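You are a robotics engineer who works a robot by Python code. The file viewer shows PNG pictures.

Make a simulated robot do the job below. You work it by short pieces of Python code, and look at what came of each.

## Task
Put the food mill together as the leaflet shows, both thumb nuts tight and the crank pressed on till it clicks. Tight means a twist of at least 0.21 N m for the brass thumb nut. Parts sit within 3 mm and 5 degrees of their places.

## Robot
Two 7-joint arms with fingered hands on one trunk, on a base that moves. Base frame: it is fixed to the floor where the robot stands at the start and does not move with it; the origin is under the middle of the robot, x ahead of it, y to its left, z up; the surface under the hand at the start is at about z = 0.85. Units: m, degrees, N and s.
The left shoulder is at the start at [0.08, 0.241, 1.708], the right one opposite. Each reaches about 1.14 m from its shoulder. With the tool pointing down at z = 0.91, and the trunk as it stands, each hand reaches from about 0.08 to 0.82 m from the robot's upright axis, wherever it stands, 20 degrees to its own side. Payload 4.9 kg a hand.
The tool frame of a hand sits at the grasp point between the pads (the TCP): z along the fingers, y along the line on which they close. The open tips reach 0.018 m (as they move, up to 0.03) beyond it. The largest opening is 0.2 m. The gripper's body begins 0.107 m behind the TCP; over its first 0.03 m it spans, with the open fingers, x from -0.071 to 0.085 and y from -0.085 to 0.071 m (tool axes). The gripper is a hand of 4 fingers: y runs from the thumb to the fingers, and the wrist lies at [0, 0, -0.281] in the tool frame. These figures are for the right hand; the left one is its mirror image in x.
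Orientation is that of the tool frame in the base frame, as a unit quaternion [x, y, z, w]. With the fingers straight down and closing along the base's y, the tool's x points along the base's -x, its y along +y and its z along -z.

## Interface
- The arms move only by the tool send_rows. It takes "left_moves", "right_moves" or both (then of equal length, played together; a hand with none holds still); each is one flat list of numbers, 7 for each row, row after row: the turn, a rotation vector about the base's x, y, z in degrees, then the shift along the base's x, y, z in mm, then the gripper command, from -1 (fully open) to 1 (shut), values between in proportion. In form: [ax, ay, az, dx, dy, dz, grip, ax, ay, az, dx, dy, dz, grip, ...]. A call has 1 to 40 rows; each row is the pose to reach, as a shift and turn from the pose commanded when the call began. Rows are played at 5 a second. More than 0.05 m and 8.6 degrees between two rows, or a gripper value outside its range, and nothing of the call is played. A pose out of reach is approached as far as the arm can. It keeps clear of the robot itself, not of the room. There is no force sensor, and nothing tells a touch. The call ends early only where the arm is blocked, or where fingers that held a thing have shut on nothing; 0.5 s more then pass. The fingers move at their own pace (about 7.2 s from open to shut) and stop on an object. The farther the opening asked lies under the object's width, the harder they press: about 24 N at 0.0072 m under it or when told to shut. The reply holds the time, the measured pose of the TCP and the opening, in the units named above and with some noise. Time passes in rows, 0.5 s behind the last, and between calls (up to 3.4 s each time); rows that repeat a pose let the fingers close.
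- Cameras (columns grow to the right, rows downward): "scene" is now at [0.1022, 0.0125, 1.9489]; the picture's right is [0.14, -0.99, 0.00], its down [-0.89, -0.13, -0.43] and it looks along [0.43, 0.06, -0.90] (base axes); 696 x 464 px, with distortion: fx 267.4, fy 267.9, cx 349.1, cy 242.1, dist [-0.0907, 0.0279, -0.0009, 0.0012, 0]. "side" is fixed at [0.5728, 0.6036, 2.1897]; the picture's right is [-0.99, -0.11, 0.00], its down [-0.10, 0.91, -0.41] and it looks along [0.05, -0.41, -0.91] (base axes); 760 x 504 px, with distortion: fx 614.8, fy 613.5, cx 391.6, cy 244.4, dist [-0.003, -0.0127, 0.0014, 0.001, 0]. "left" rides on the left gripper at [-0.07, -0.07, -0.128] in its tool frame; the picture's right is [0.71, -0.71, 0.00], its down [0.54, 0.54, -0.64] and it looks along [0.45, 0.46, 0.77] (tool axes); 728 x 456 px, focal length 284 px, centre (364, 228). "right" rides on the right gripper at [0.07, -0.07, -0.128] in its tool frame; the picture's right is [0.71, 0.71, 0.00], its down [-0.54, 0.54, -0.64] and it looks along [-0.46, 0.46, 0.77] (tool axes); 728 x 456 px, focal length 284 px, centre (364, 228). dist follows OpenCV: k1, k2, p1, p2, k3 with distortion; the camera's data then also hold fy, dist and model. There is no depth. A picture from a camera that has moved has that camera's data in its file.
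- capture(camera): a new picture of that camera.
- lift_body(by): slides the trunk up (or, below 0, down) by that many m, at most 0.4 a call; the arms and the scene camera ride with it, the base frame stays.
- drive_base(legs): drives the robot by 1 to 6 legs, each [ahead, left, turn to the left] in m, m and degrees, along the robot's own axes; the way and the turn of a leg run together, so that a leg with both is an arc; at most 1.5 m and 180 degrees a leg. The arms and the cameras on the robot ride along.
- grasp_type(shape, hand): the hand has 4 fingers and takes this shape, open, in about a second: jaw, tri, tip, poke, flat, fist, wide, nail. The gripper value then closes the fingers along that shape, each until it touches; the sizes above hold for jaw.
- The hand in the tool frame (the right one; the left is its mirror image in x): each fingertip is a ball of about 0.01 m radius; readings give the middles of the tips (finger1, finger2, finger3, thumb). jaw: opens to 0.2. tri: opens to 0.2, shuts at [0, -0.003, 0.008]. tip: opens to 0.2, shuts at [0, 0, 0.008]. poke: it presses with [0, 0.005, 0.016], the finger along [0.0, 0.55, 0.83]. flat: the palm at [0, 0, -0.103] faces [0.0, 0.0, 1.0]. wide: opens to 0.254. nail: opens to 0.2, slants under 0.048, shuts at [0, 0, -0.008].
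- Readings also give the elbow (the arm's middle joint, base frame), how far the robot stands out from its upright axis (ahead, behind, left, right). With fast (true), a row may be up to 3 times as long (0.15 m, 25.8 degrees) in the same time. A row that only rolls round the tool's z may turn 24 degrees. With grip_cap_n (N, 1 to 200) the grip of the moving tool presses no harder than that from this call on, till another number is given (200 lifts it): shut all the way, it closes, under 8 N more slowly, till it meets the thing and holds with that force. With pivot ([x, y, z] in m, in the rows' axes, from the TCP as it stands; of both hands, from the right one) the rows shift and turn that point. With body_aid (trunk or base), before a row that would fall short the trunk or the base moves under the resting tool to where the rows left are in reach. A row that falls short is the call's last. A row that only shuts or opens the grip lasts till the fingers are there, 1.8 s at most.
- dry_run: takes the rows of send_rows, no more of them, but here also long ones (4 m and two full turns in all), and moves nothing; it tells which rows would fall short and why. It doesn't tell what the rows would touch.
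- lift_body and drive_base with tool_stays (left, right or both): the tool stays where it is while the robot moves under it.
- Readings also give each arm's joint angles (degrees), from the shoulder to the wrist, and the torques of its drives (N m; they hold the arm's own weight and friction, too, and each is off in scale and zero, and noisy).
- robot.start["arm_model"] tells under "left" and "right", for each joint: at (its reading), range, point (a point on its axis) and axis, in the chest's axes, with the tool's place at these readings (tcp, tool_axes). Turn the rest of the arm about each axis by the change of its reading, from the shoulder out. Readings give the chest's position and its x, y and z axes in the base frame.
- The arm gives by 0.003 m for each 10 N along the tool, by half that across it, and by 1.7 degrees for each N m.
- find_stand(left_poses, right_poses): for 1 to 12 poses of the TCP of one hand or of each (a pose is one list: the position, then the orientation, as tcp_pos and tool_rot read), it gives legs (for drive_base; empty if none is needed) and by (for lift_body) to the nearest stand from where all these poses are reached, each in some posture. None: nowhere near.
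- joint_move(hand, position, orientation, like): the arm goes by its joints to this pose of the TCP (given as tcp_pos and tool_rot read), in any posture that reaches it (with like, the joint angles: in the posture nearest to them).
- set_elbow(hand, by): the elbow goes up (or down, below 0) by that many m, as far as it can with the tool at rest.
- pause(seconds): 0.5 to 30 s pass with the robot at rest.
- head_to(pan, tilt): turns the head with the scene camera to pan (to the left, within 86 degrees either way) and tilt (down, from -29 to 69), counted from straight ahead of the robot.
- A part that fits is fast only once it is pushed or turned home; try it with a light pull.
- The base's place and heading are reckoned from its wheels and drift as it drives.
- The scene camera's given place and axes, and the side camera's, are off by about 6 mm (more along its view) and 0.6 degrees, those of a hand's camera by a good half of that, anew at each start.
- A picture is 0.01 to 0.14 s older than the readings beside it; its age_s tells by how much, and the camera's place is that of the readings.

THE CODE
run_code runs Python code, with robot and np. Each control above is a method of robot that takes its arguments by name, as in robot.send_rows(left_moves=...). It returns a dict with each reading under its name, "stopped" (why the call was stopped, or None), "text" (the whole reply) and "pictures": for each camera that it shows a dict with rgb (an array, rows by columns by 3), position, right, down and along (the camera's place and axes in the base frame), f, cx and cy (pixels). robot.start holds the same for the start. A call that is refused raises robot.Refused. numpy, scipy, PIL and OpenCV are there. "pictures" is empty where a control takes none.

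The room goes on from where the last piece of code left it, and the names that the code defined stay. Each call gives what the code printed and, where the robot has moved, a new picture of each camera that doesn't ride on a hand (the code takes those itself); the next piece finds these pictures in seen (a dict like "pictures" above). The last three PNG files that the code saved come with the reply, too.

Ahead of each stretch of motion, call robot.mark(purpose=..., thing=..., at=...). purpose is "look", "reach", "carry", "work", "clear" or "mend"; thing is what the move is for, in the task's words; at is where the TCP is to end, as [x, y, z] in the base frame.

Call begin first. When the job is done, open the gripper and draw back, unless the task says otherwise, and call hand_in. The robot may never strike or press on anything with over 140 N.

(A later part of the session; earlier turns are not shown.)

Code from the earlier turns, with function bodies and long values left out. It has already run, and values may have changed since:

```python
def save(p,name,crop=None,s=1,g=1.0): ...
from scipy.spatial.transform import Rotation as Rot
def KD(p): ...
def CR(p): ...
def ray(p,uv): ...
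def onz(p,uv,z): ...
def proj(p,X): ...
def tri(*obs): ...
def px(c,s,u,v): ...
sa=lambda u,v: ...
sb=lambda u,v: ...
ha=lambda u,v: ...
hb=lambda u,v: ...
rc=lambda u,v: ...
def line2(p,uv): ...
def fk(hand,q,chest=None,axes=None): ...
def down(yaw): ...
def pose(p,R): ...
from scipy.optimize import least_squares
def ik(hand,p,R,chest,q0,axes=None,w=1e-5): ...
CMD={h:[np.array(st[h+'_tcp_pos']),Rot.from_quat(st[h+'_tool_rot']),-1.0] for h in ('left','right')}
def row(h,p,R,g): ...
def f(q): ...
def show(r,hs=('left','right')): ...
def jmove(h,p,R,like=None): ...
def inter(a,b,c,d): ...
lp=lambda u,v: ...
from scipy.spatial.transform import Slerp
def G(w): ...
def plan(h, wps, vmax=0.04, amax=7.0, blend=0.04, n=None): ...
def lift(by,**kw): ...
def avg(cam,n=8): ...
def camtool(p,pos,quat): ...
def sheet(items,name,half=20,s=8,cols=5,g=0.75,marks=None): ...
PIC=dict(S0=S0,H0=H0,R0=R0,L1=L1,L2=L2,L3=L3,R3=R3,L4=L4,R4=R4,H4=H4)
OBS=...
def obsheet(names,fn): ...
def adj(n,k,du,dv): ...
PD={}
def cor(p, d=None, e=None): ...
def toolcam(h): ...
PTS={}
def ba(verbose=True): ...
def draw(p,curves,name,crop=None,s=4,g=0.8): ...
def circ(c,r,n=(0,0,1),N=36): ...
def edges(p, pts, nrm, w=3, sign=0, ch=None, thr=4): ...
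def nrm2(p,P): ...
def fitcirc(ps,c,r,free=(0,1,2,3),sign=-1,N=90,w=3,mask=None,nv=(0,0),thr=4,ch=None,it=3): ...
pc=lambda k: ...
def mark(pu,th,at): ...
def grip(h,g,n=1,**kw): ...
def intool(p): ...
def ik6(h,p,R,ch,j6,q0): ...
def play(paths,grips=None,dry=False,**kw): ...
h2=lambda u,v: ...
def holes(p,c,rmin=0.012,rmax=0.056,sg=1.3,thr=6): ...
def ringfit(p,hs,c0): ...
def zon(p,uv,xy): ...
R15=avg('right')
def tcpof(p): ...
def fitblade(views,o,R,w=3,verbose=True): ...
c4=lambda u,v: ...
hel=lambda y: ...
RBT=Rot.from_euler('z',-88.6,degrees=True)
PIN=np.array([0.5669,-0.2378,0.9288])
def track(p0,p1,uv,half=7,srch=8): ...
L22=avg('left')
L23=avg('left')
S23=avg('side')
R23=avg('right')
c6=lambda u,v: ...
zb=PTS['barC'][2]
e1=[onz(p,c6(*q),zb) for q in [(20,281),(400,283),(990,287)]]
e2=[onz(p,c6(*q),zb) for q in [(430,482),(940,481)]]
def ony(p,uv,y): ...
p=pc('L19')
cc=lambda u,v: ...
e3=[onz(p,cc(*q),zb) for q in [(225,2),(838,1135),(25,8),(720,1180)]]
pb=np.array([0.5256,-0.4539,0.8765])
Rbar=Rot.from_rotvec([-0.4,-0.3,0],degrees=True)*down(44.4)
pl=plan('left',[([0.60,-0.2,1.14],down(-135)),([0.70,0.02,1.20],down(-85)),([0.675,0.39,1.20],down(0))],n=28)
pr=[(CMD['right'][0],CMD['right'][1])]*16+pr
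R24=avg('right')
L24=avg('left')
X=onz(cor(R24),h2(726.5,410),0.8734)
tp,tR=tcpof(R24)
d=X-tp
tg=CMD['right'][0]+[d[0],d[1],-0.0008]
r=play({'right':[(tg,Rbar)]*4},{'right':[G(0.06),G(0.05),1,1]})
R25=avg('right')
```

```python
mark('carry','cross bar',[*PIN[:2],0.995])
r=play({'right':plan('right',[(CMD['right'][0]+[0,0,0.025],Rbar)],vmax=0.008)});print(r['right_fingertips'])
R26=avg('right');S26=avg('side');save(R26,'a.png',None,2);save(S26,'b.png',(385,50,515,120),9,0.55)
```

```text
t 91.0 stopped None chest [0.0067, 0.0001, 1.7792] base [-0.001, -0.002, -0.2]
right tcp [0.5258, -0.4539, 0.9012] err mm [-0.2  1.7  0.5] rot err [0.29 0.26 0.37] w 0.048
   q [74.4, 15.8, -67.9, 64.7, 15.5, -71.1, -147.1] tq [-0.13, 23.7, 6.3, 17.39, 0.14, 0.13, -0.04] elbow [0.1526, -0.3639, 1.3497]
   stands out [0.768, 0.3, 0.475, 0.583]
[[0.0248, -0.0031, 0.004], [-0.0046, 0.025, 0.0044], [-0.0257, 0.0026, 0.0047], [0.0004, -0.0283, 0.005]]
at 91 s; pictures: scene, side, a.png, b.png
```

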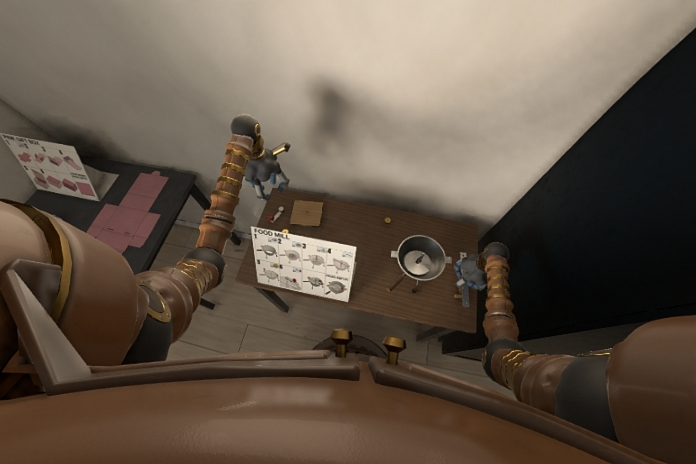

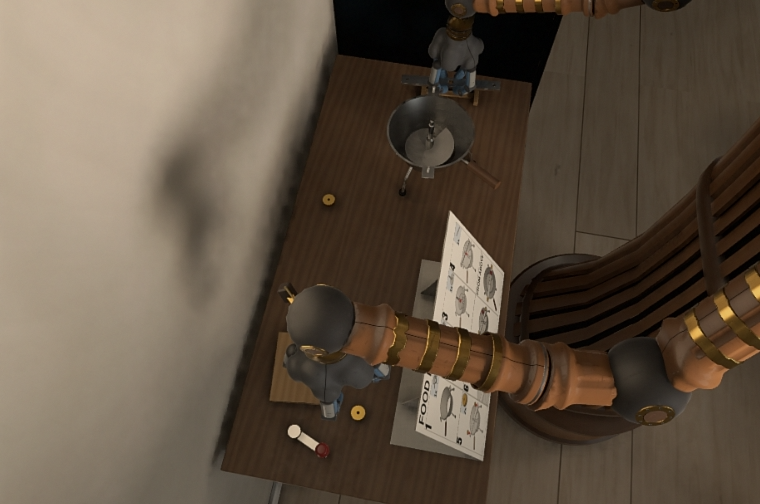

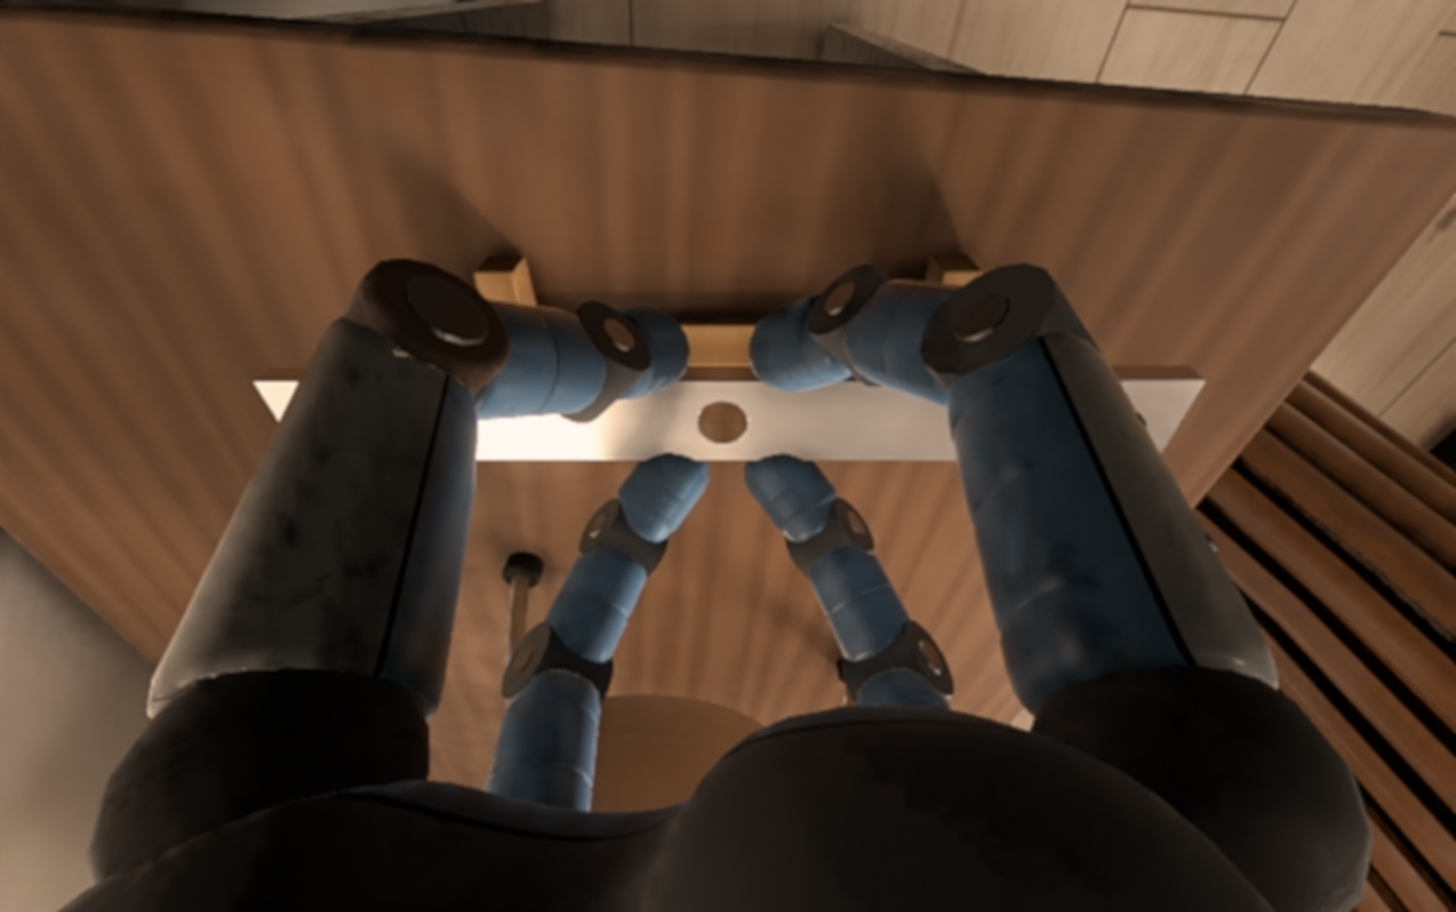

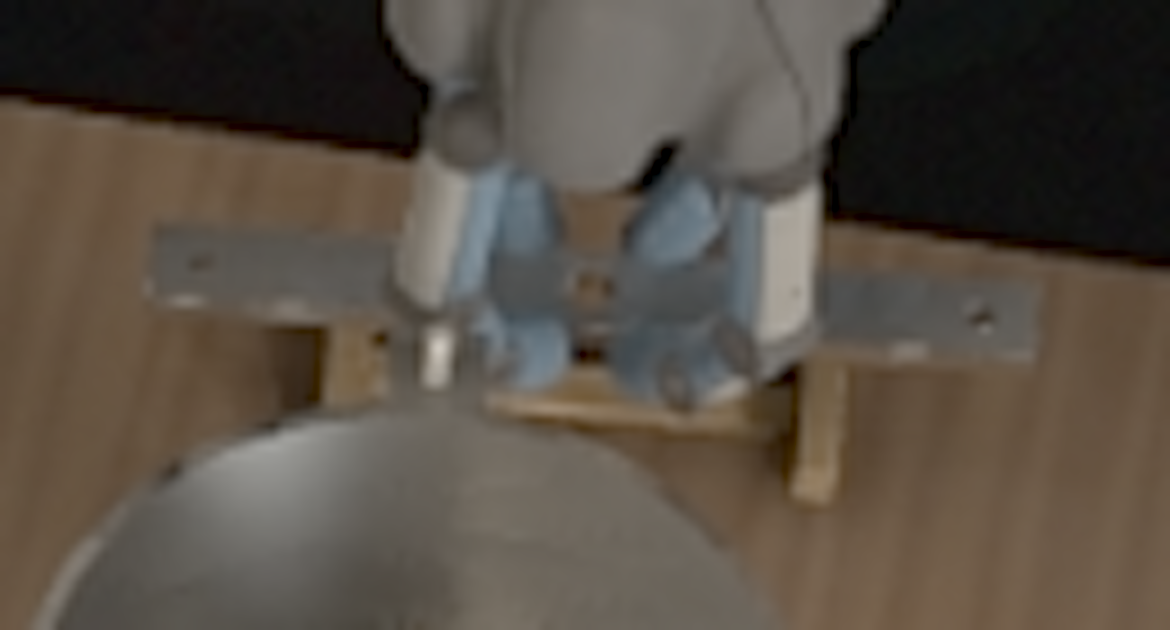

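```python
BL_,BW_=0.1278,0.0141
def seg(a,b,n,nd): return np.linspace(a,b,n),np.tile(nd,(n,1))
# bar frame: origin top of the middle hole, y = picture right in the hand camera, x = away from camera, z up
def barmodel(L=BL_,W=BW_):
    S=[seg([-W,-L+.001,0],[-W,-L+.010,0],6,[-1,0,0]),seg([-W,L-.021,0],[-W,L-.001,0],10,[-1,0,0]),seg([-W,-.009,0],[-W,.008,0],6,[-1,0,0]),
       seg([W,-.072,0],[W,-.028,0],12,[1,0,0]),seg([W,.034,0],[W,.068,0],12,[1,0,0]),
       seg([-W+.001,-L,0],[-.002,-L,0],8,[0,-1,0]),seg([-W+.001,L,0],[.008,L,0],10,[0,1,0])]
    t=np.linspace(0,2*np.pi,24,endpoint=False);c=np.c_[np.cos(t),np.sin(t),0*t];S.append((0.0071*c,-c))
    return np.vstack([s[0] for s in S]),np.vstack([s[1] for s in S]).astype(float)
def fitbar(p,o,R,w=5,sign=-1,thr=3,L=BL_):
    P,N=barmodel(L);x=np.r_[o,0,0,0.];T=lambda x,P:(Rot.from_rotvec(x[3:])*R).apply(P)+x[:3]
    for it in range(3):
        n=proj(p,T(x,P+1e-4*N))-proj(p,T(x,P));tn=proj(p,T(x,P+1e-4*np.cross(N,[0,0,1])))-proj(p,T(x,P));m=np.c_[tn[:,1],-tn[:,0]];m/=np.linalg.norm(m,axis=1)[:,None];n=m*np.sign((m*n).sum(1))[:,None]
        uv,ok=edges(p,T(x,P),n,w if it==0 else 2,sign,[0,0,1],thr)
        s=least_squares(lambda x:((proj(p,T(x,P))-uv)*n).sum(1)[ok],x,loss='soft_l1',f_scale=0.2,x_scale=1e-3);x=s.x
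    Rn=Rot.from_rotvec(x[3:])*R
    print('bar o',x[:3],'euler xyz',Rn.as_euler('xyz',degrees=True).round(2),'n',ok.sum(),'mad',np.median(np.abs(s.fun)).round(2),'holes',T(x,[[0,.1123,0],[0,-.1123,0]]).round(4).tolist());return x[:3],Rn
tp,tR=tcpof(R26);o0=onz(cor(R26),h2(722.5,422),tp[2]-0.0005)
for L in (0.127,0.128,0.129): o,Rb=fitbar(cor(R26),o0,Rot.from_euler('z',90,degrees=True),L=L)
o,Rb=fitbar(cor(R26),o0,Rot.from_euler('z',90,degrees=True))
print(tp,[onz(cor(S26),px((385,50),9,*q),o[2]) for q in [(152,262),(200,262),(595,286),(980,314),(1038,318)]])
obar=tR.inv().apply(o-tp);Rbart=tR.inv()*Rb
draw(R26,[Rb.apply(barmodel()[0])+o],'a.png',(115,170,615,245),3.2)
```

```text
bar o [ 0.5283 -0.4533  0.901 ] euler xyz [ 1.24  0.68 90.44] n 88 mad 0.1 holes [[0.416, -0.4541, 0.9034], [0.6405, -0.4525, 0.8986]]
bar o [ 0.5283 -0.4526  0.9   ] euler xyz [ 1.22  0.16 90.42] n 88 mad 0.12 holes [[0.416, -0.4534, 0.9024], [0.6405, -0.4518, 0.8976]]
bar o [ 0.5283 -0.4519  0.8991] euler xyz [ 1.19 -0.28 90.39] n 88 mad 0.13 holes [[0.416, -0.4527, 0.9015], [0.6405, -0.4512, 0.8968]]
bar o [ 0.5283 -0.4527  0.9002] euler xyz [ 1.22  0.26 90.42] n 88 mad 0.12 holes [[0.416, -0.4535, 0.9026], [0.6405, -0.4519, 0.8978]]
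[ 0.5266 -0.453   0.9016] [array([ 0.6549, -0.4496,  0.9002]), array([ 0.6411, -0.4511,  0.9002]), array([ 0.527 , -0.4554,  0.9002]), array([ 0.4161, -0.4578,  0.9002]), array([ 0.3994, -0.4583,  0.9002])]
at 91 s; pictures: a.png
```

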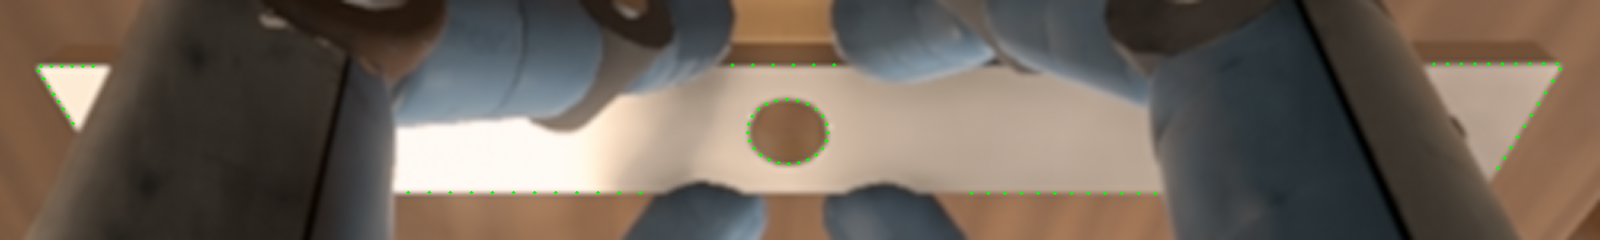

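```python
BL_=0.1272
o,Rb=fitbar(cor(R26),o0,Rot.from_euler('z',90,degrees=True),L=BL_);obar=tR.inv().apply(o-tp);Rbart=tR.inv()*Rb
RBAR=Rot.from_euler('z',1.3,degrees=True);MC=(PTS['studL']+PTS['studR'])[:2]/2
Rr=RBAR*Rbart.inv();tg=np.r_[MC,1.046]-Rr.apply(obar);print(MC,tg)
p0=CMD['right'][0];Rm=Slerp([0,1],Rot.concatenate([CMD['right'][1],Rr]))
pr=plan('right',[(p0+[0,-0.002,0.155],CMD['right'][1]),([0.54,-0.39,1.065],Rm(0.3)),([*tg[:2],1.065],Rr),(tg,Rr)],vmax=0.025,amax=6,blend=0.02)
play({'right':pr},dry=True)
r=play({'right':pr})
R27=avg('right');S27=avg('side');H27=avg('scene');save(R27,'a.png',None,2);save(S27,'b.png',(380,50,490,200),7,0.55);print(r['right_fingertips'])
```

```text
bar o [ 0.5283 -0.4532  0.9008] euler xyz [ 1.24  0.55 90.44] n 88 mad 0.11 holes [[0.416, -0.454, 0.9032], [0.6405, -0.4523, 0.8984]]
[ 0.5668 -0.238 ] [ 0.5669 -0.2363  1.0468]
29 rows: every row is in reach
right fingertips at the last pose, as now bent (base frame): [[0.547, -0.22, 1.042], [0.587, -0.22, 1.042], [0.587, -0.252, 1.042], [0.547, -0.256, 1.042]]
t 98.1 stopped None chest [0.0069, 0.0008, 1.779] base [-0.001, -0.002, -0.2]
right tcp [0.5669, -0.2361, 1.0466] err mm [-0.   0.2 -0.2] rot err [ 0.05 -0.37  0.27] w 0.0481
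   q [59.1, 6.2, -65.8, 92.3, 4.4, -93.8, -38.9] tq [0.24, 14.8, 3.86, 20.34, -0.02, 0.07, -0.06] elbow [0.1438, -0.2747, 1.3361]
   stands out [0.768, 0.3, 0.476, 0.347]
[[0.0258, -0.0024, 0.0044], [-0.0033, 0.0265, 0.0053], [-0.0262, 0.0035, 0.0045], [0.0004, -0.0283, 0.005]]
at 98 s; pictures: scene, side, a.png, b.png
```

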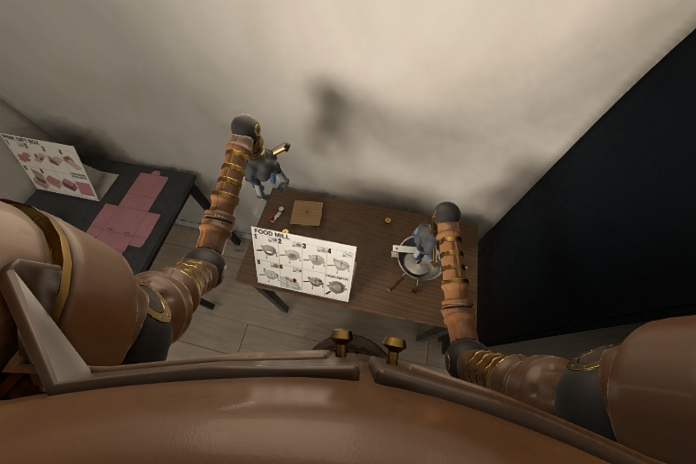

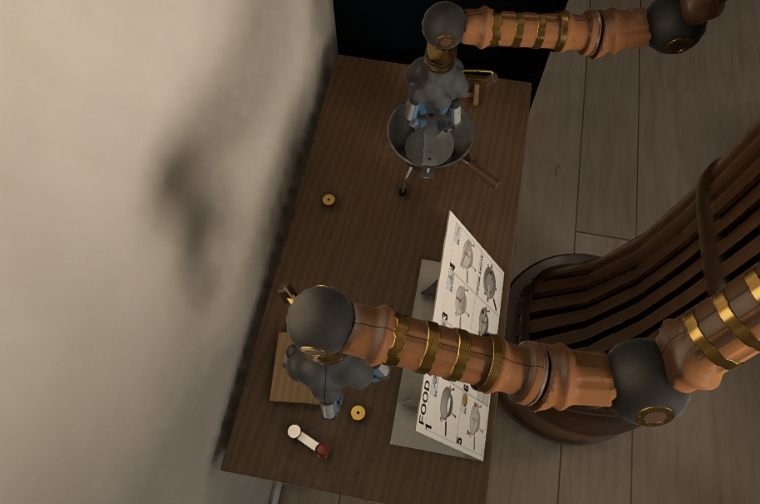

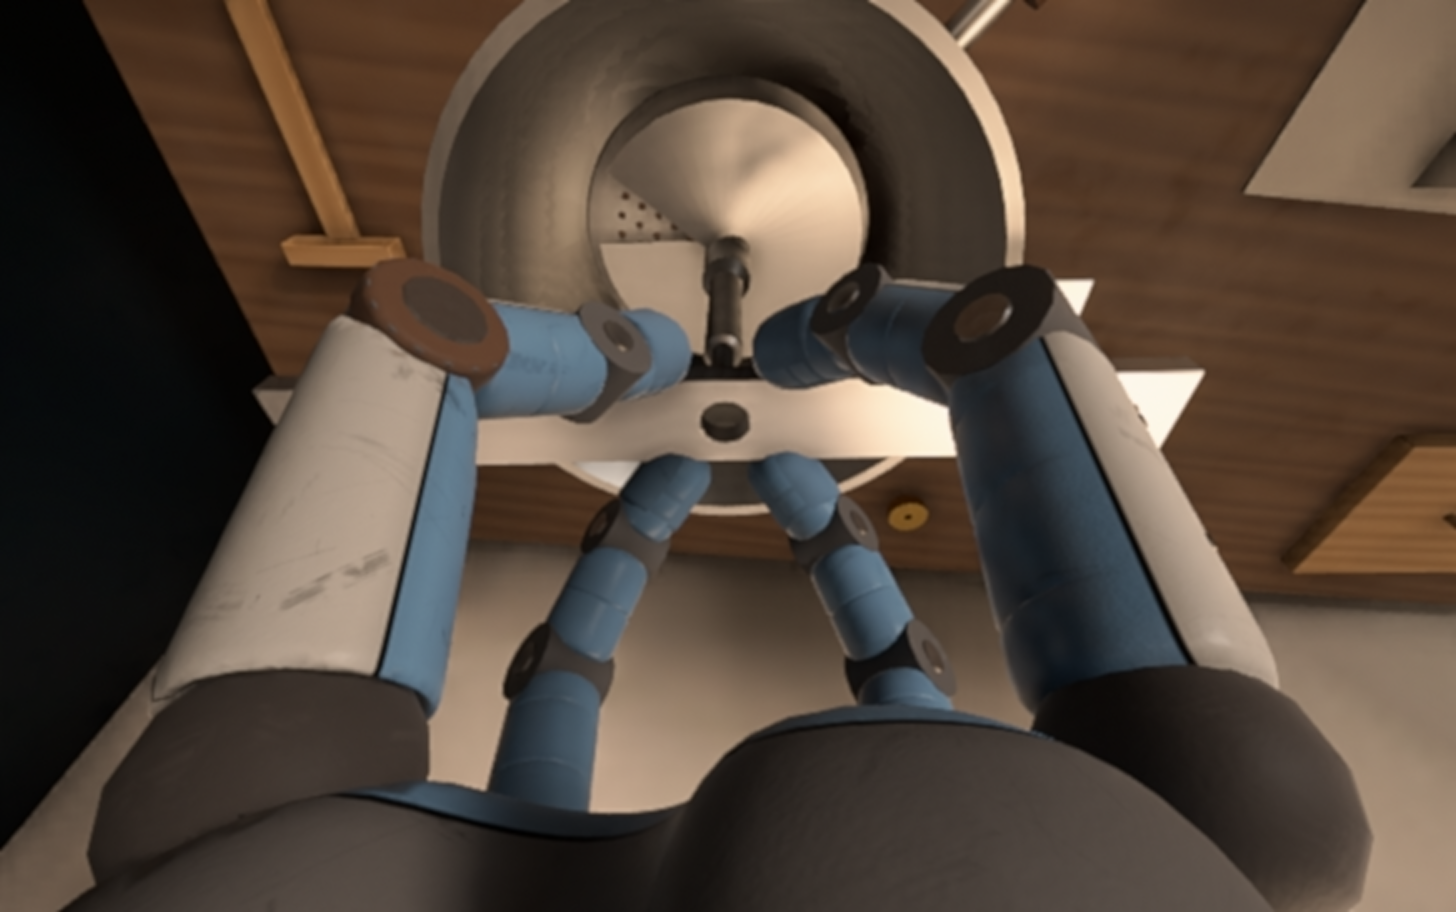

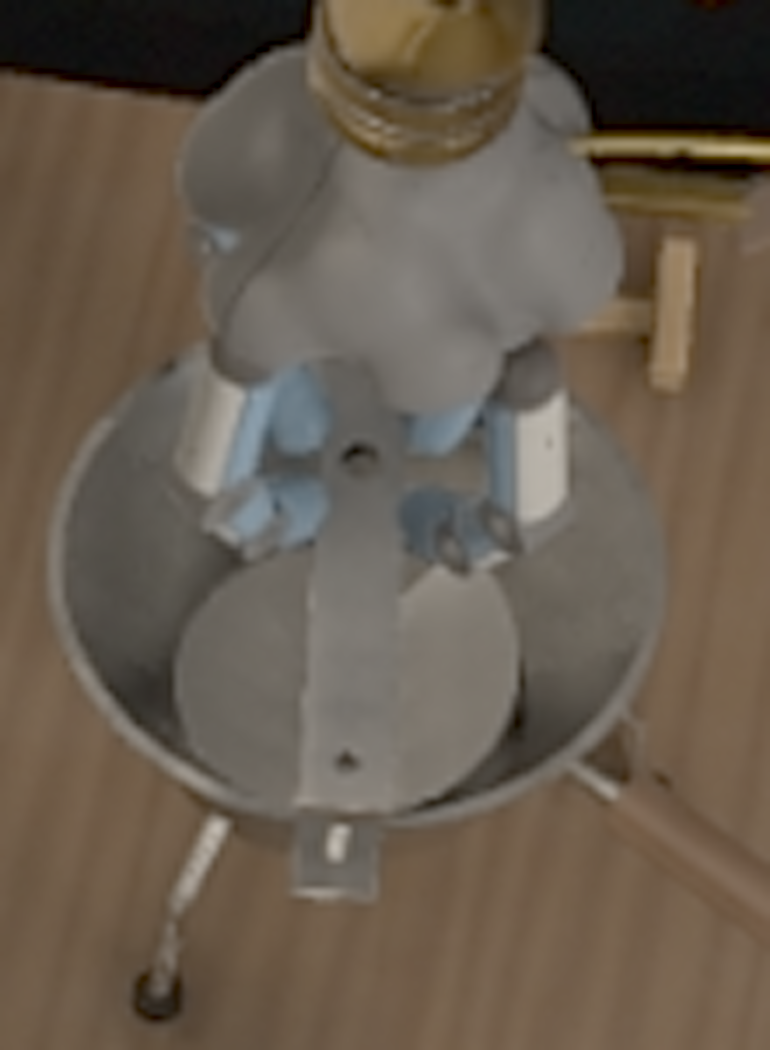

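```python
PIC['R27']=R27
OBS['tab2']['R27']=h2(1093,280.5);OBS['stand']['R27']=h2(1244,193);OBS['nut1']['R27']=h2(908,516);OBS['b1']['R27']=h2(1292,573)
OBS['tipA2']=dict(L23=h2(630,261),R27=h2(599,245));OBS['tipB2']=dict(L23=h2(627,197),R27=h2(608,174))
ba(['studL','studR','shaft2','tab2','tipA2','tipB2']);print(PD['R27'].round(2))
p=pc('R27')
o,Rb=fitbar(p,onz(p,h2(725,422),1.046),Rot.from_euler('z',3,degrees=True),L=BL_,sign=0,w=4)
xrr=fitcirc([p],[*MC,0.9855],0.1028,free=(0,1,3),w=3)
ob_,Rb_=fitblade([(p,dict(tipA=h2(599,245),tipB=h2(608,174)))],np.r_[PIN[:2],0.91],RBT)
s7=lambda u,v:px((380,50),7,u,v)
print('side: holeL',onz(cor(S27),s7(346,762),o[2]),'centre',onz(cor(S27),s7(360,459),o[2]),'stud',onz(cor(S27),s7(338,842),0.995))
draw(p,[Rb.apply(barmodel(BL_)[0])+o,(circ([*PTS['shaft2'][:2],1.0085],0.006,N=16),(255,0,0))],'a.png',(115,130,615,245),3.2);draw(p,[Rb.apply(barmodel(BL_)[0])+o,(circ([*PTS['shaft2'][:2],1.0085],0.006,N=16),(255,0,0))],'b.png',(325,150,400,240),10)
```

```text
left [-0.04 -0.44 -6.69 -0.04 -0.16 -0.21] sd [0.4  0.43 0.85 0.08 0.07 0.07]
right [-0.7   2.13  1.53 -0.15  0.24  0.21] sd [0.38 0.41 0.77 0.08 0.07 0.06]
scene [ 1.14  0.73 -4.08 -0.22  0.33 -0.08] sd [2.95 2.77 1.82 0.16 0.15 0.11]
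side [-2.18 -0.29 11.49  0.06  0.47  0.12] sd [3.46 2.83 1.68 0.11 0.14 0.07]
tab2 [ 0.5501 -0.1103  0.9844] [0.5 0.4 0.9] {'S0': 0.5, 'H0': 0.1, 'R0': 0.4, 'R9': 0.4, 'R11': 0.1, 'L19': 0.1, 'L23': 0.0, 'R27': 0.2}
studL [ 0.5643 -0.1258  1.004 ] [0.5 0.4 0.8] {'S0': 0.1, 'H0': 0.4, 'R0': 0.6, 'R8': 0.2, 'R9': 0.3, 'R11': 0.1, 'L19': 0.1}
studR [ 0.5691 -0.3502  1.0048] [0.4 0.4 0.7] {'S0': 0.8, 'H0': 0.4, 'R9': 1.1, 'R11': 0.3, 'R15': 0.2, 'L19': 0.3, 'R23': 0.1}
shaft2 [ 0.5669 -0.2369  1.0255] [1.3 0.5 2. ] {'L22': 0.0, 'L23': 0.0}
tipA2 [ 0.5697 -0.2965  0.9106] [ 4.2  2.9 11.8] {'L23': 0.2, 'R27': 0.2}
tipB2 [ 0.5286 -0.2811  0.95  ] [ 3.   2.6 12.2] {'L23': 1.0, 'R27': 0.7}
[-0.56  0.22 -0.46 -0.05 -0.   -0.02]
bar o [ 0.5673 -0.2357  1.0463] euler xyz [-0.99 -0.48  2.19] n 87 mad 0.11 holes [[0.5631, -0.1235, 1.0443], [0.5716, -0.3479, 1.0482]]
  circ [ 0.5671 -0.2379  0.9855  0.1033  0.      0.    ] n [46] mad 0.1
blade o [ 0.5684 -0.2368  0.9097] axis [-0.0474 -0.0009  0.9989] xdir -89.0 top [ 0.563  -0.2369  1.0245] pt res [ 0.3  0.  -0.8 -2.2] mad 0.19
side: holeL [ 0.5647 -0.1217  1.0463] centre [ 0.5697 -0.2355  1.0463] stud [ 0.5643 -0.124   0.995 ]
at 98 s; pictures: a.png, b.png
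```

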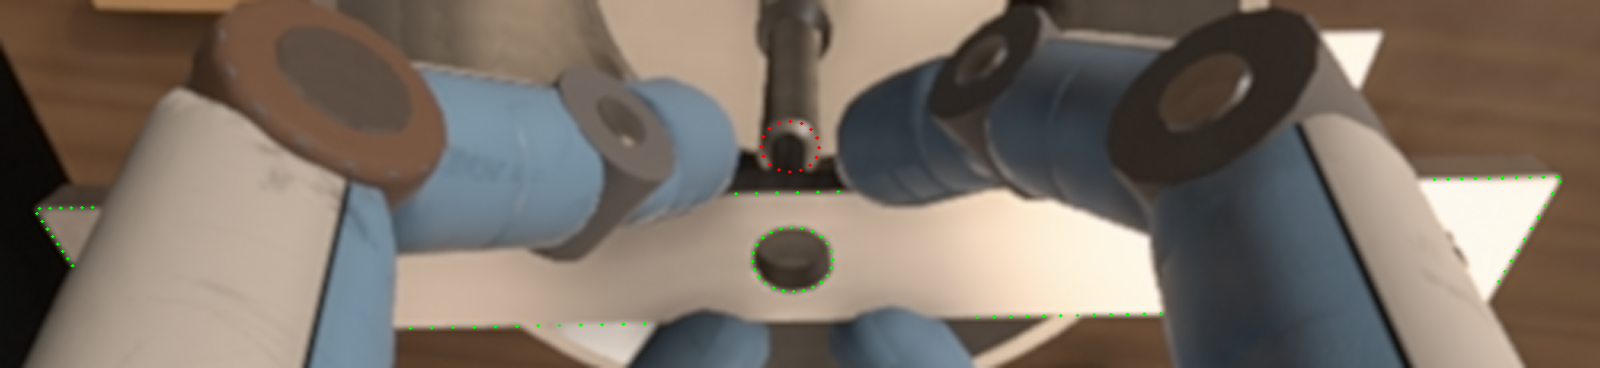

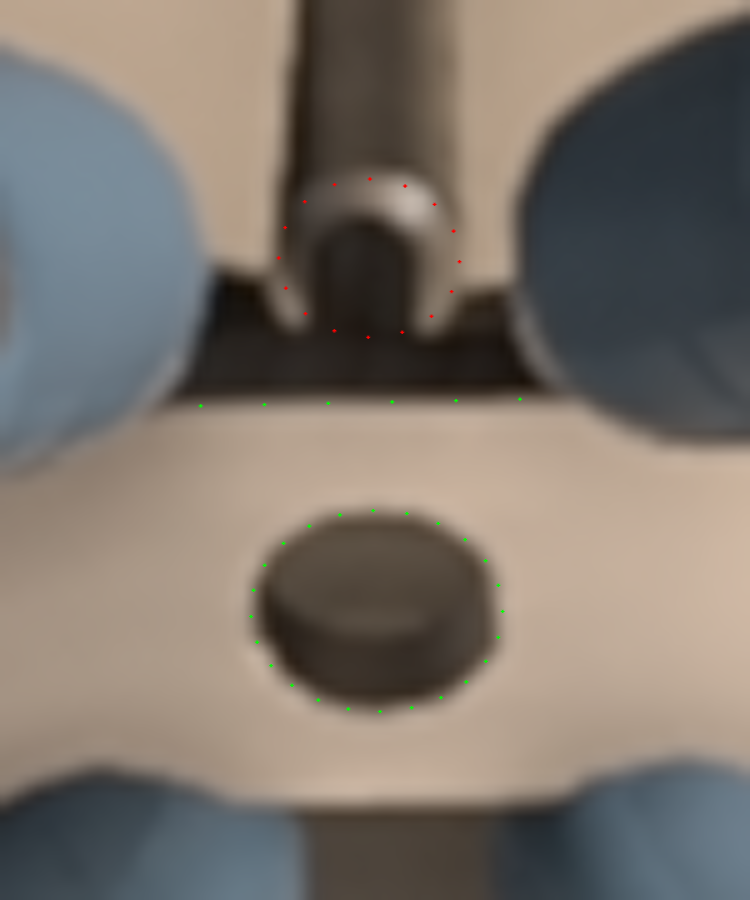

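```python
del OBS['tipA2'],OBS['tipB2']
MC=np.array([0.5669,-0.2378]);RBAR=Rot.from_euler('z',1.25,degrees=True)
def retarget(h,o,R,o2,R2):
    dR=R2*R.inv();return np.array(o2)+dR.apply(CMD[h][0]-o),dR*CMD[h][1]
tg,Rr=retarget('right',o,Rb,[*MC,1.020],RBAR)
r=play({'right':plan('right',[(tg+[0,0,0.016],Rr),(tg,Rr)],vmax=0.005,blend=0.004)})
R28=avg('right');S28=avg('side',16);save(S28,'b.png',(405,105,455,190),12,0.55)
p=cor(R28)
o,Rb=fitbar(p,onz(p,h2(725,422),1.020),RBAR,L=BL_,sign=0,w=4)
xrr=fitcirc([p],[*MC,0.9855],0.1033,free=(0,1,2),w=3)
draw(p,[Rb.apply(barmodel(BL_)[0])+o,(circ([*MC,1.0255],0.0025,N=12),(255,0,0)),(np.array([PTS[k] for k in('studL','studR','tab2','tab4')]),(255,0,0))],'a.png',(115,120,615,270),3.2);save(p,'c.png',(325,160,400,240),10,0.7)
```

```text
t 100.2 stopped None chest [0.0068, 0.0009, 1.779] base [-0.001, -0.002, -0.2]
right tcp [0.5655, -0.2367, 1.0188] err mm [-1.   1.7 -1.7] rot err [-0.06 -0.    0.17] w 0.048
   q [58.1, 6.9, -65.0, 88.1, 5.9, -90.7, -38.1] tq [0.56, 15.79, 4.15, 20.2, 0.05, 0.09, -0.03] elbow [0.1498, -0.2811, 1.3406]
   stands out [0.768, 0.3, 0.476, 0.347]
bar o [ 0.5655 -0.238   1.0192] euler xyz [-0.19  0.39  1.33] n 87 mad 0.12 holes [[0.5629, -0.1258, 1.0188], [0.5681, -0.3503, 1.0196]]
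  circ [ 0.5665 -0.2379  0.9853  0.1033  0.      0.    ] n [49] mad 0.1
at 100 s; pictures: scene, side, b.png, a.png, c.png
```

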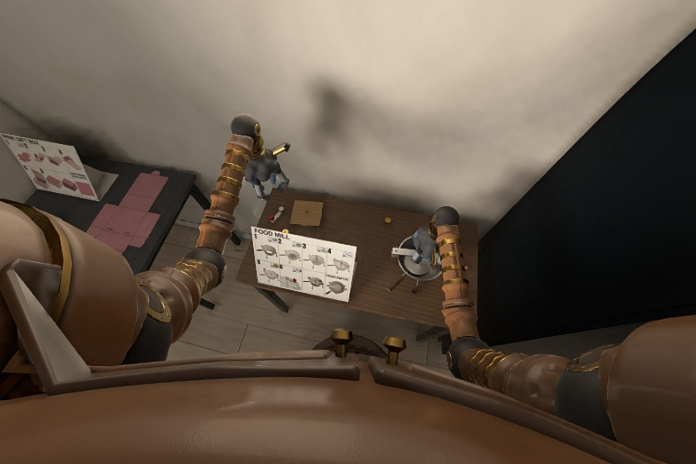

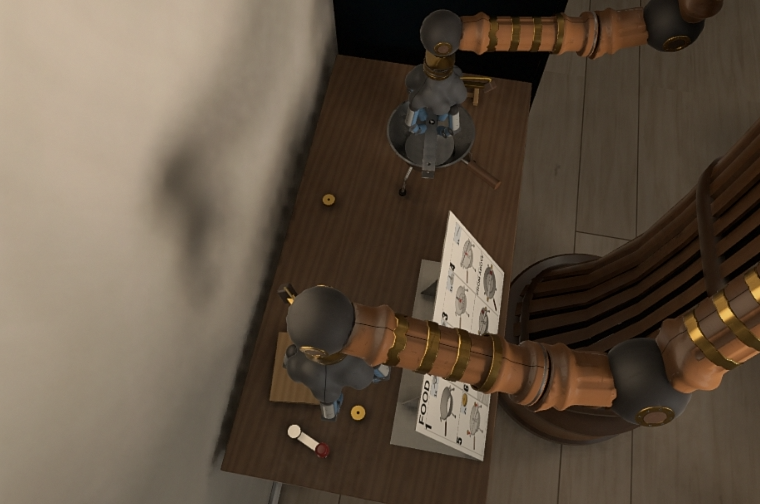

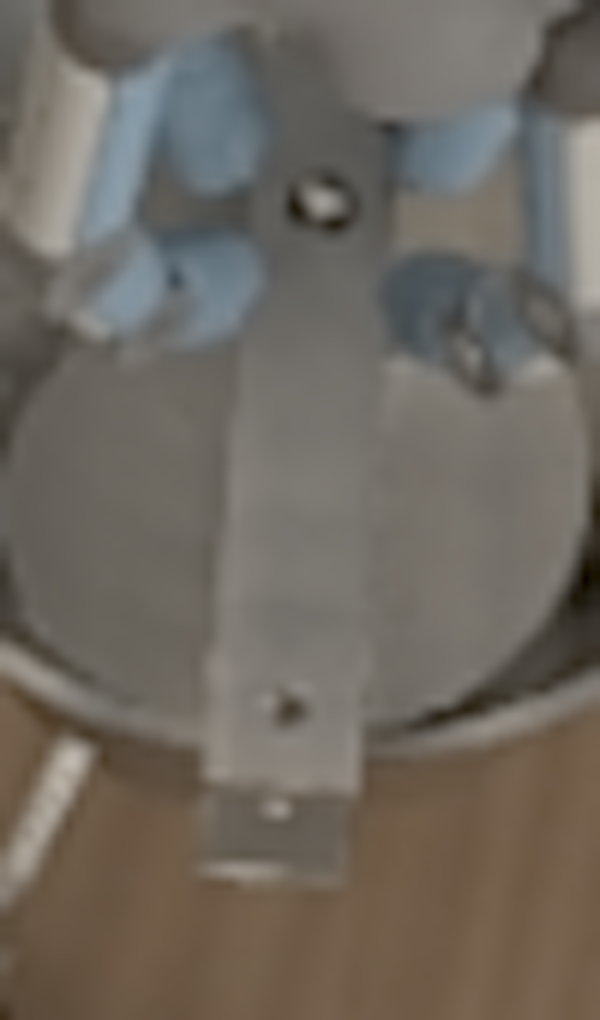

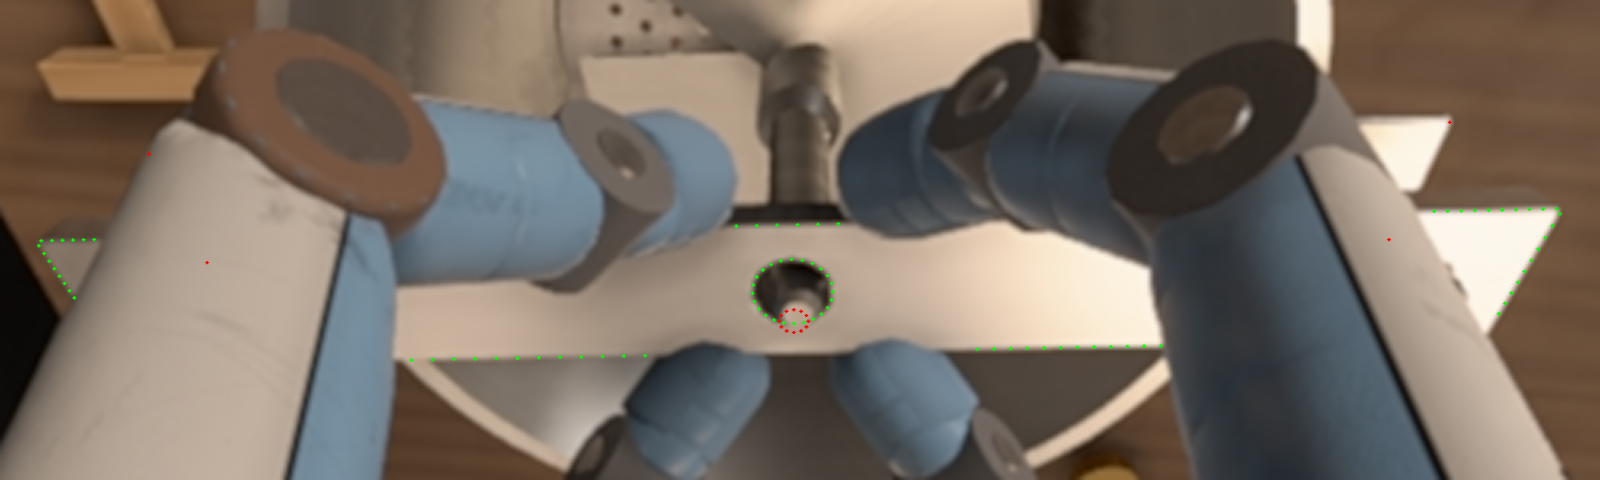

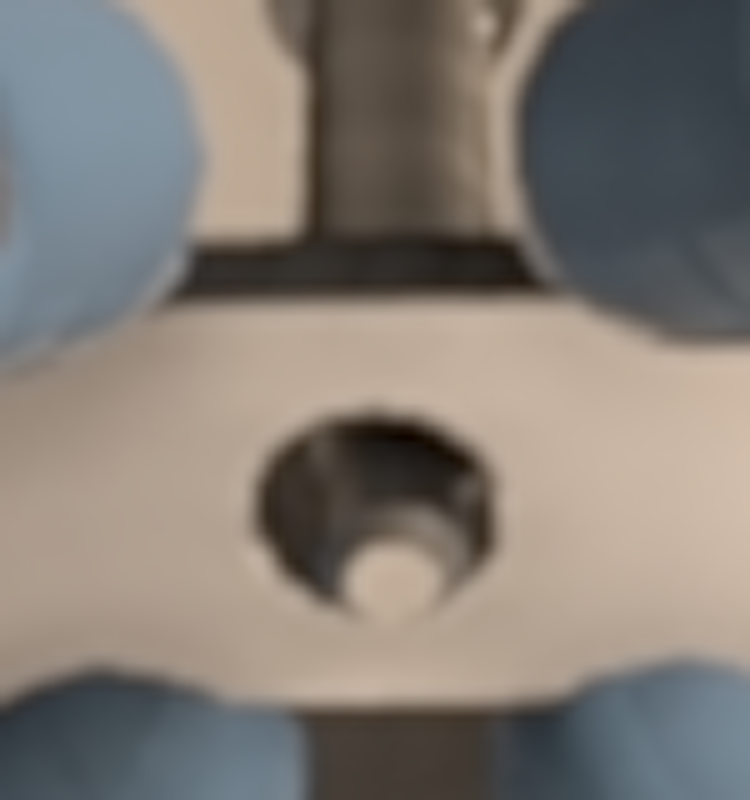

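```python
print(onz(p,px((325,160),10,394,582),1.025))
tg=CMD['right'][0]+[0.0009,0.0003,-0.0105]
r=play({'right':plan('right',[(tg+[0,0,0.009],Rr),(tg,Rr)],vmax=0.002,blend=0.001)});print(r['right_fingertips'])
R29=avg('right');S29=avg('side',16);save(S29,'b.png',(405,105,455,190),12,0.55)
p=cor(R29);print(tcpof(R29)[0]-CMD['right'][0])
o,Rb=fitbar(p,onz(p,h2(725,422),1.009),RBAR,L=BL_,sign=0,w=4)
xrr=fitcirc([p],[*MC,0.9855],0.1033,free=(0,1,2),w=3)
draw(p,[Rb.apply(barmodel(BL_)[0])+o,(np.array([PTS[k] for k in('studL','studR','tab2','tab4')]),(255,0,0))],'a.png',(115,120,615,270),3.2)
```

```text
[ 0.5658 -0.237   1.025 ]
t 102.3 stopped None chest [0.0069, 0.0009, 1.779] base [-0.001, -0.002, -0.2]
right tcp [0.567, -0.2376, 1.0107] err mm [-0.4  0.5  0.7] rot err [-0.06 -0.    0.17] w 0.048
   q [57.6, 7.3, -64.9, 86.5, 6.2, -89.3, -37.9] tq [0.87, 16.15, 4.22, 20.3, -0.12, 0.1, -0.03] elbow [0.1497, -0.2841, 1.3381]
   stands out [0.768, 0.3, 0.476, 0.348]
[[0.0258, -0.0024, 0.0044], [-0.0033, 0.0265, 0.0053], [-0.0262, 0.0035, 0.0045], [0.0004, -0.0283, 0.005]]
[-0.0004  0.0002  0.001 ]
bar o [ 0.5667 -0.2389  1.0101] euler xyz [-0.15  0.01  1.32] n 88 mad 0.11 holes [[0.5641, -0.1266, 1.0098], [0.5693, -0.3511, 1.0104]]
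  circ [ 0.5672 -0.2387  0.986   0.1033  0.      0.    ] n [50] mad 0.1
at 102 s; pictures: scene, side, b.png, a.png
```

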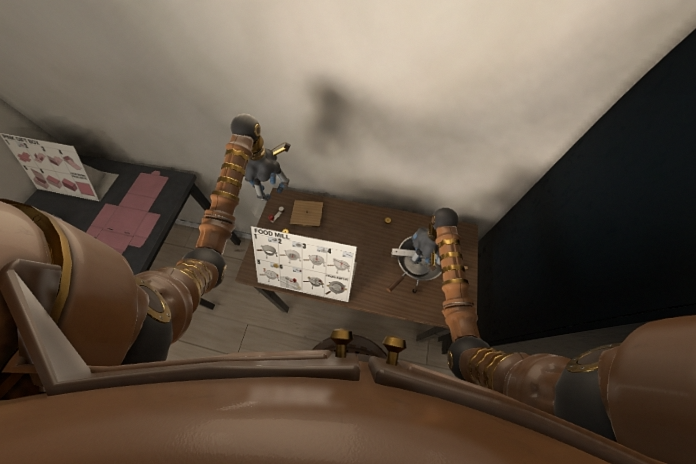

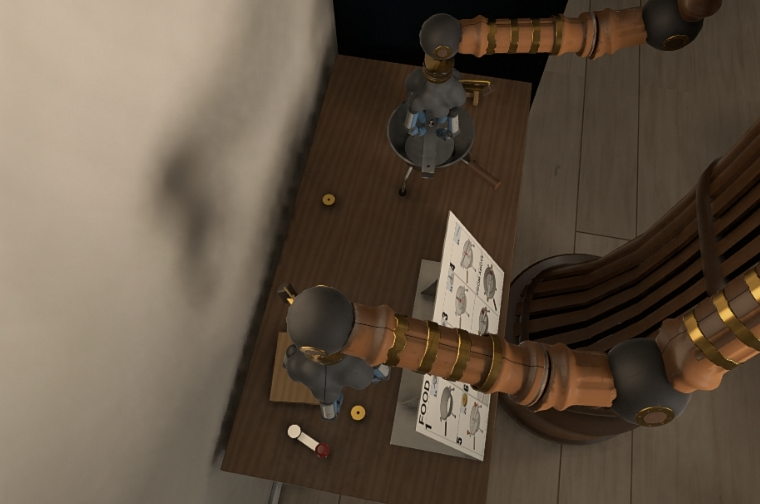

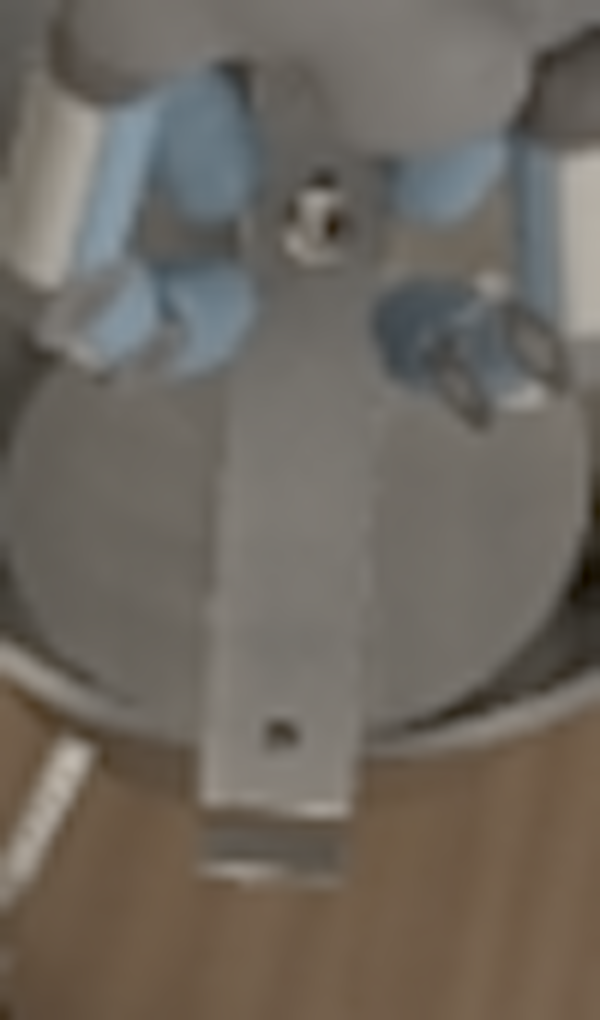

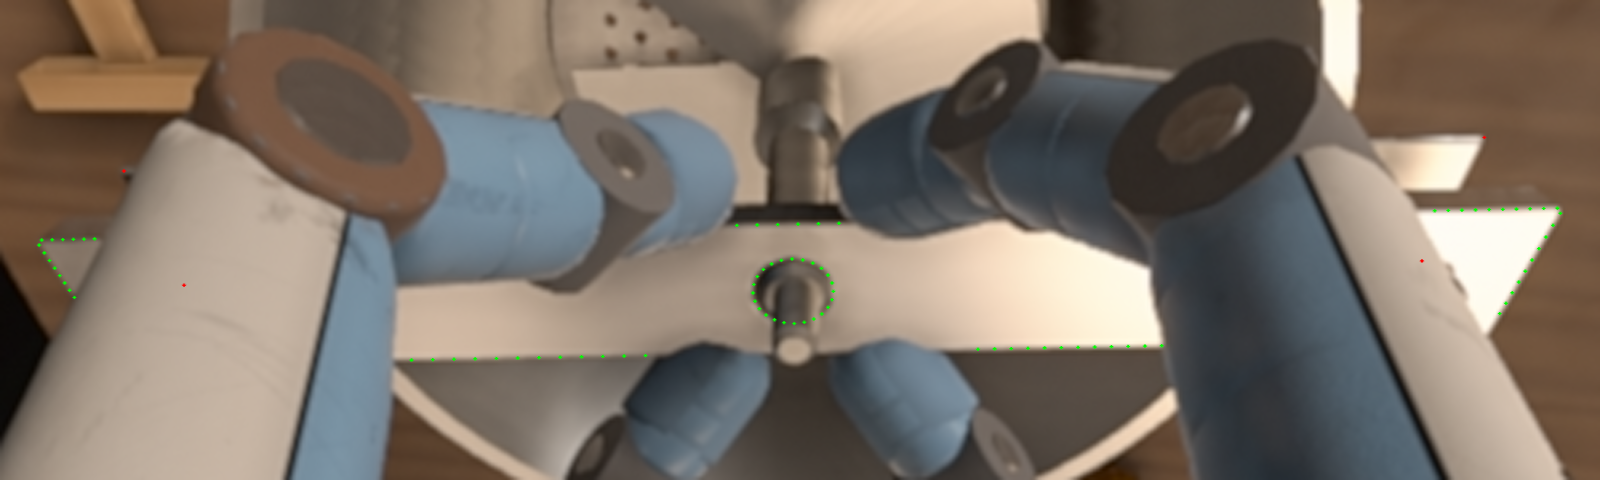

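```python
tg=CMD['right'][0]+[0.0003,0.0002,-0.006]
r=play({'right':plan('right',[(tg,Rr)],vmax=0.003)})
p=avg('right',3);e=tcpof(p)[0]-CMD['right'][0];print(e,r['right_fingertips']);p=cor(p)
o,Rb=fitbar(p,onz(p,h2(725,422),1.004),RBAR,L=BL_,sign=0,w=4)
if e[2]<0.0022 and o[2]<1.0055 and abs(Rb.as_euler('xyz',degrees=True)[0])<0.8:
    tg=CMD['right'][0]+[0,0,-0.0115]
    r=play({'right':plan('right',[(tg,Rr)],vmax=0.003)});print(r['right_fingertips'])
R30=avg('right');S30=avg('side',16);save(S30,'b.png',(405,105,455,190),12,0.55)
p=cor(R30);print(tcpof(R30)[0]-CMD['right'][0])
o,Rb=fitbar(p,onz(p,h2(725,422),tcpof(R30)[0][2]-0.001),RBAR,L=BL_,sign=0,w=4)
xrr=fitcirc([p],[*MC,0.9855],0.1033,free=(0,1,2),w=3)
save(p,'a.png',(115,120,615,270),3.2)
```

```text
t 103.6 stopped None chest [0.0066, 0.0008, 1.779] base [-0.001, -0.002, -0.2]
right tcp [0.5672, -0.2382, 1.0033] err mm [-0.5 -0.3 -0.7] rot err [-0.06 -0.    0.17] w 0.0481
   q [56.9, 7.7, -64.9, 85.3, 6.6, -88.4, -37.5] tq [0.65, 17.78, 4.29, 20.74, 0.04, 0.43, -0.06] elbow [0.1539, -0.2844, 1.3393]
   stands out [0.768, 0.3, 0.476, 0.349]
[-0.0003  0.0015 -0.0007] [[0.0258, -0.0024, 0.0044], [-0.0033, 0.0265, 0.0053], [-0.0262, 0.0035, 0.0045], [0.0004, -0.0283, 0.005]]
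bar o [ 0.5671 -0.2374  1.0025] euler xyz [-0.02  0.19  1.55] n 85 mad 0.11 holes [[0.5641, -0.1252, 1.0024], [0.5701, -0.3497, 1.0025]]
t 105.3 stopped None chest [0.0045, 0.0005, 1.7781] base [-0.001, -0.002, -0.2]
right tcp [0.568, -0.2374, 0.9937] err mm [0.3 0.5 1.2] rot err [-0.11 -0.11  0.43] w 0.0484
   q [56.2, 8.1, -64.7, 83.6, 7.0, -86.9, -37.1] tq [-0.24, 16.7, 4.07, 16.98, 0.13, 0.82, 0.01] elbow [0.1557, -0.2856, 1.3375]
   stands out [0.768, 0.3, 0.476, 0.352]
[[0.0267, -0.0034, 0.0039], [-0.0032, 0.0249, 0.0035], [-0.0261, 0.0048, 0.0033], [0.0004, -0.0283, 0.005]]
[0.0004 0.0009 0.0027]
bar o [ 0.5678 -0.238   0.9948] euler xyz [0.08 0.5  1.56] n 86 mad 0.19 holes [[0.5648, -0.1257, 0.9949], [0.5709, -0.3503, 0.9946]]
  circ [ 0.5677 -0.2378  0.9862  0.1033  0.      0.    ] n [47] mad 0.1
at 105 s; pictures: scene, side, b.png, a.png
```

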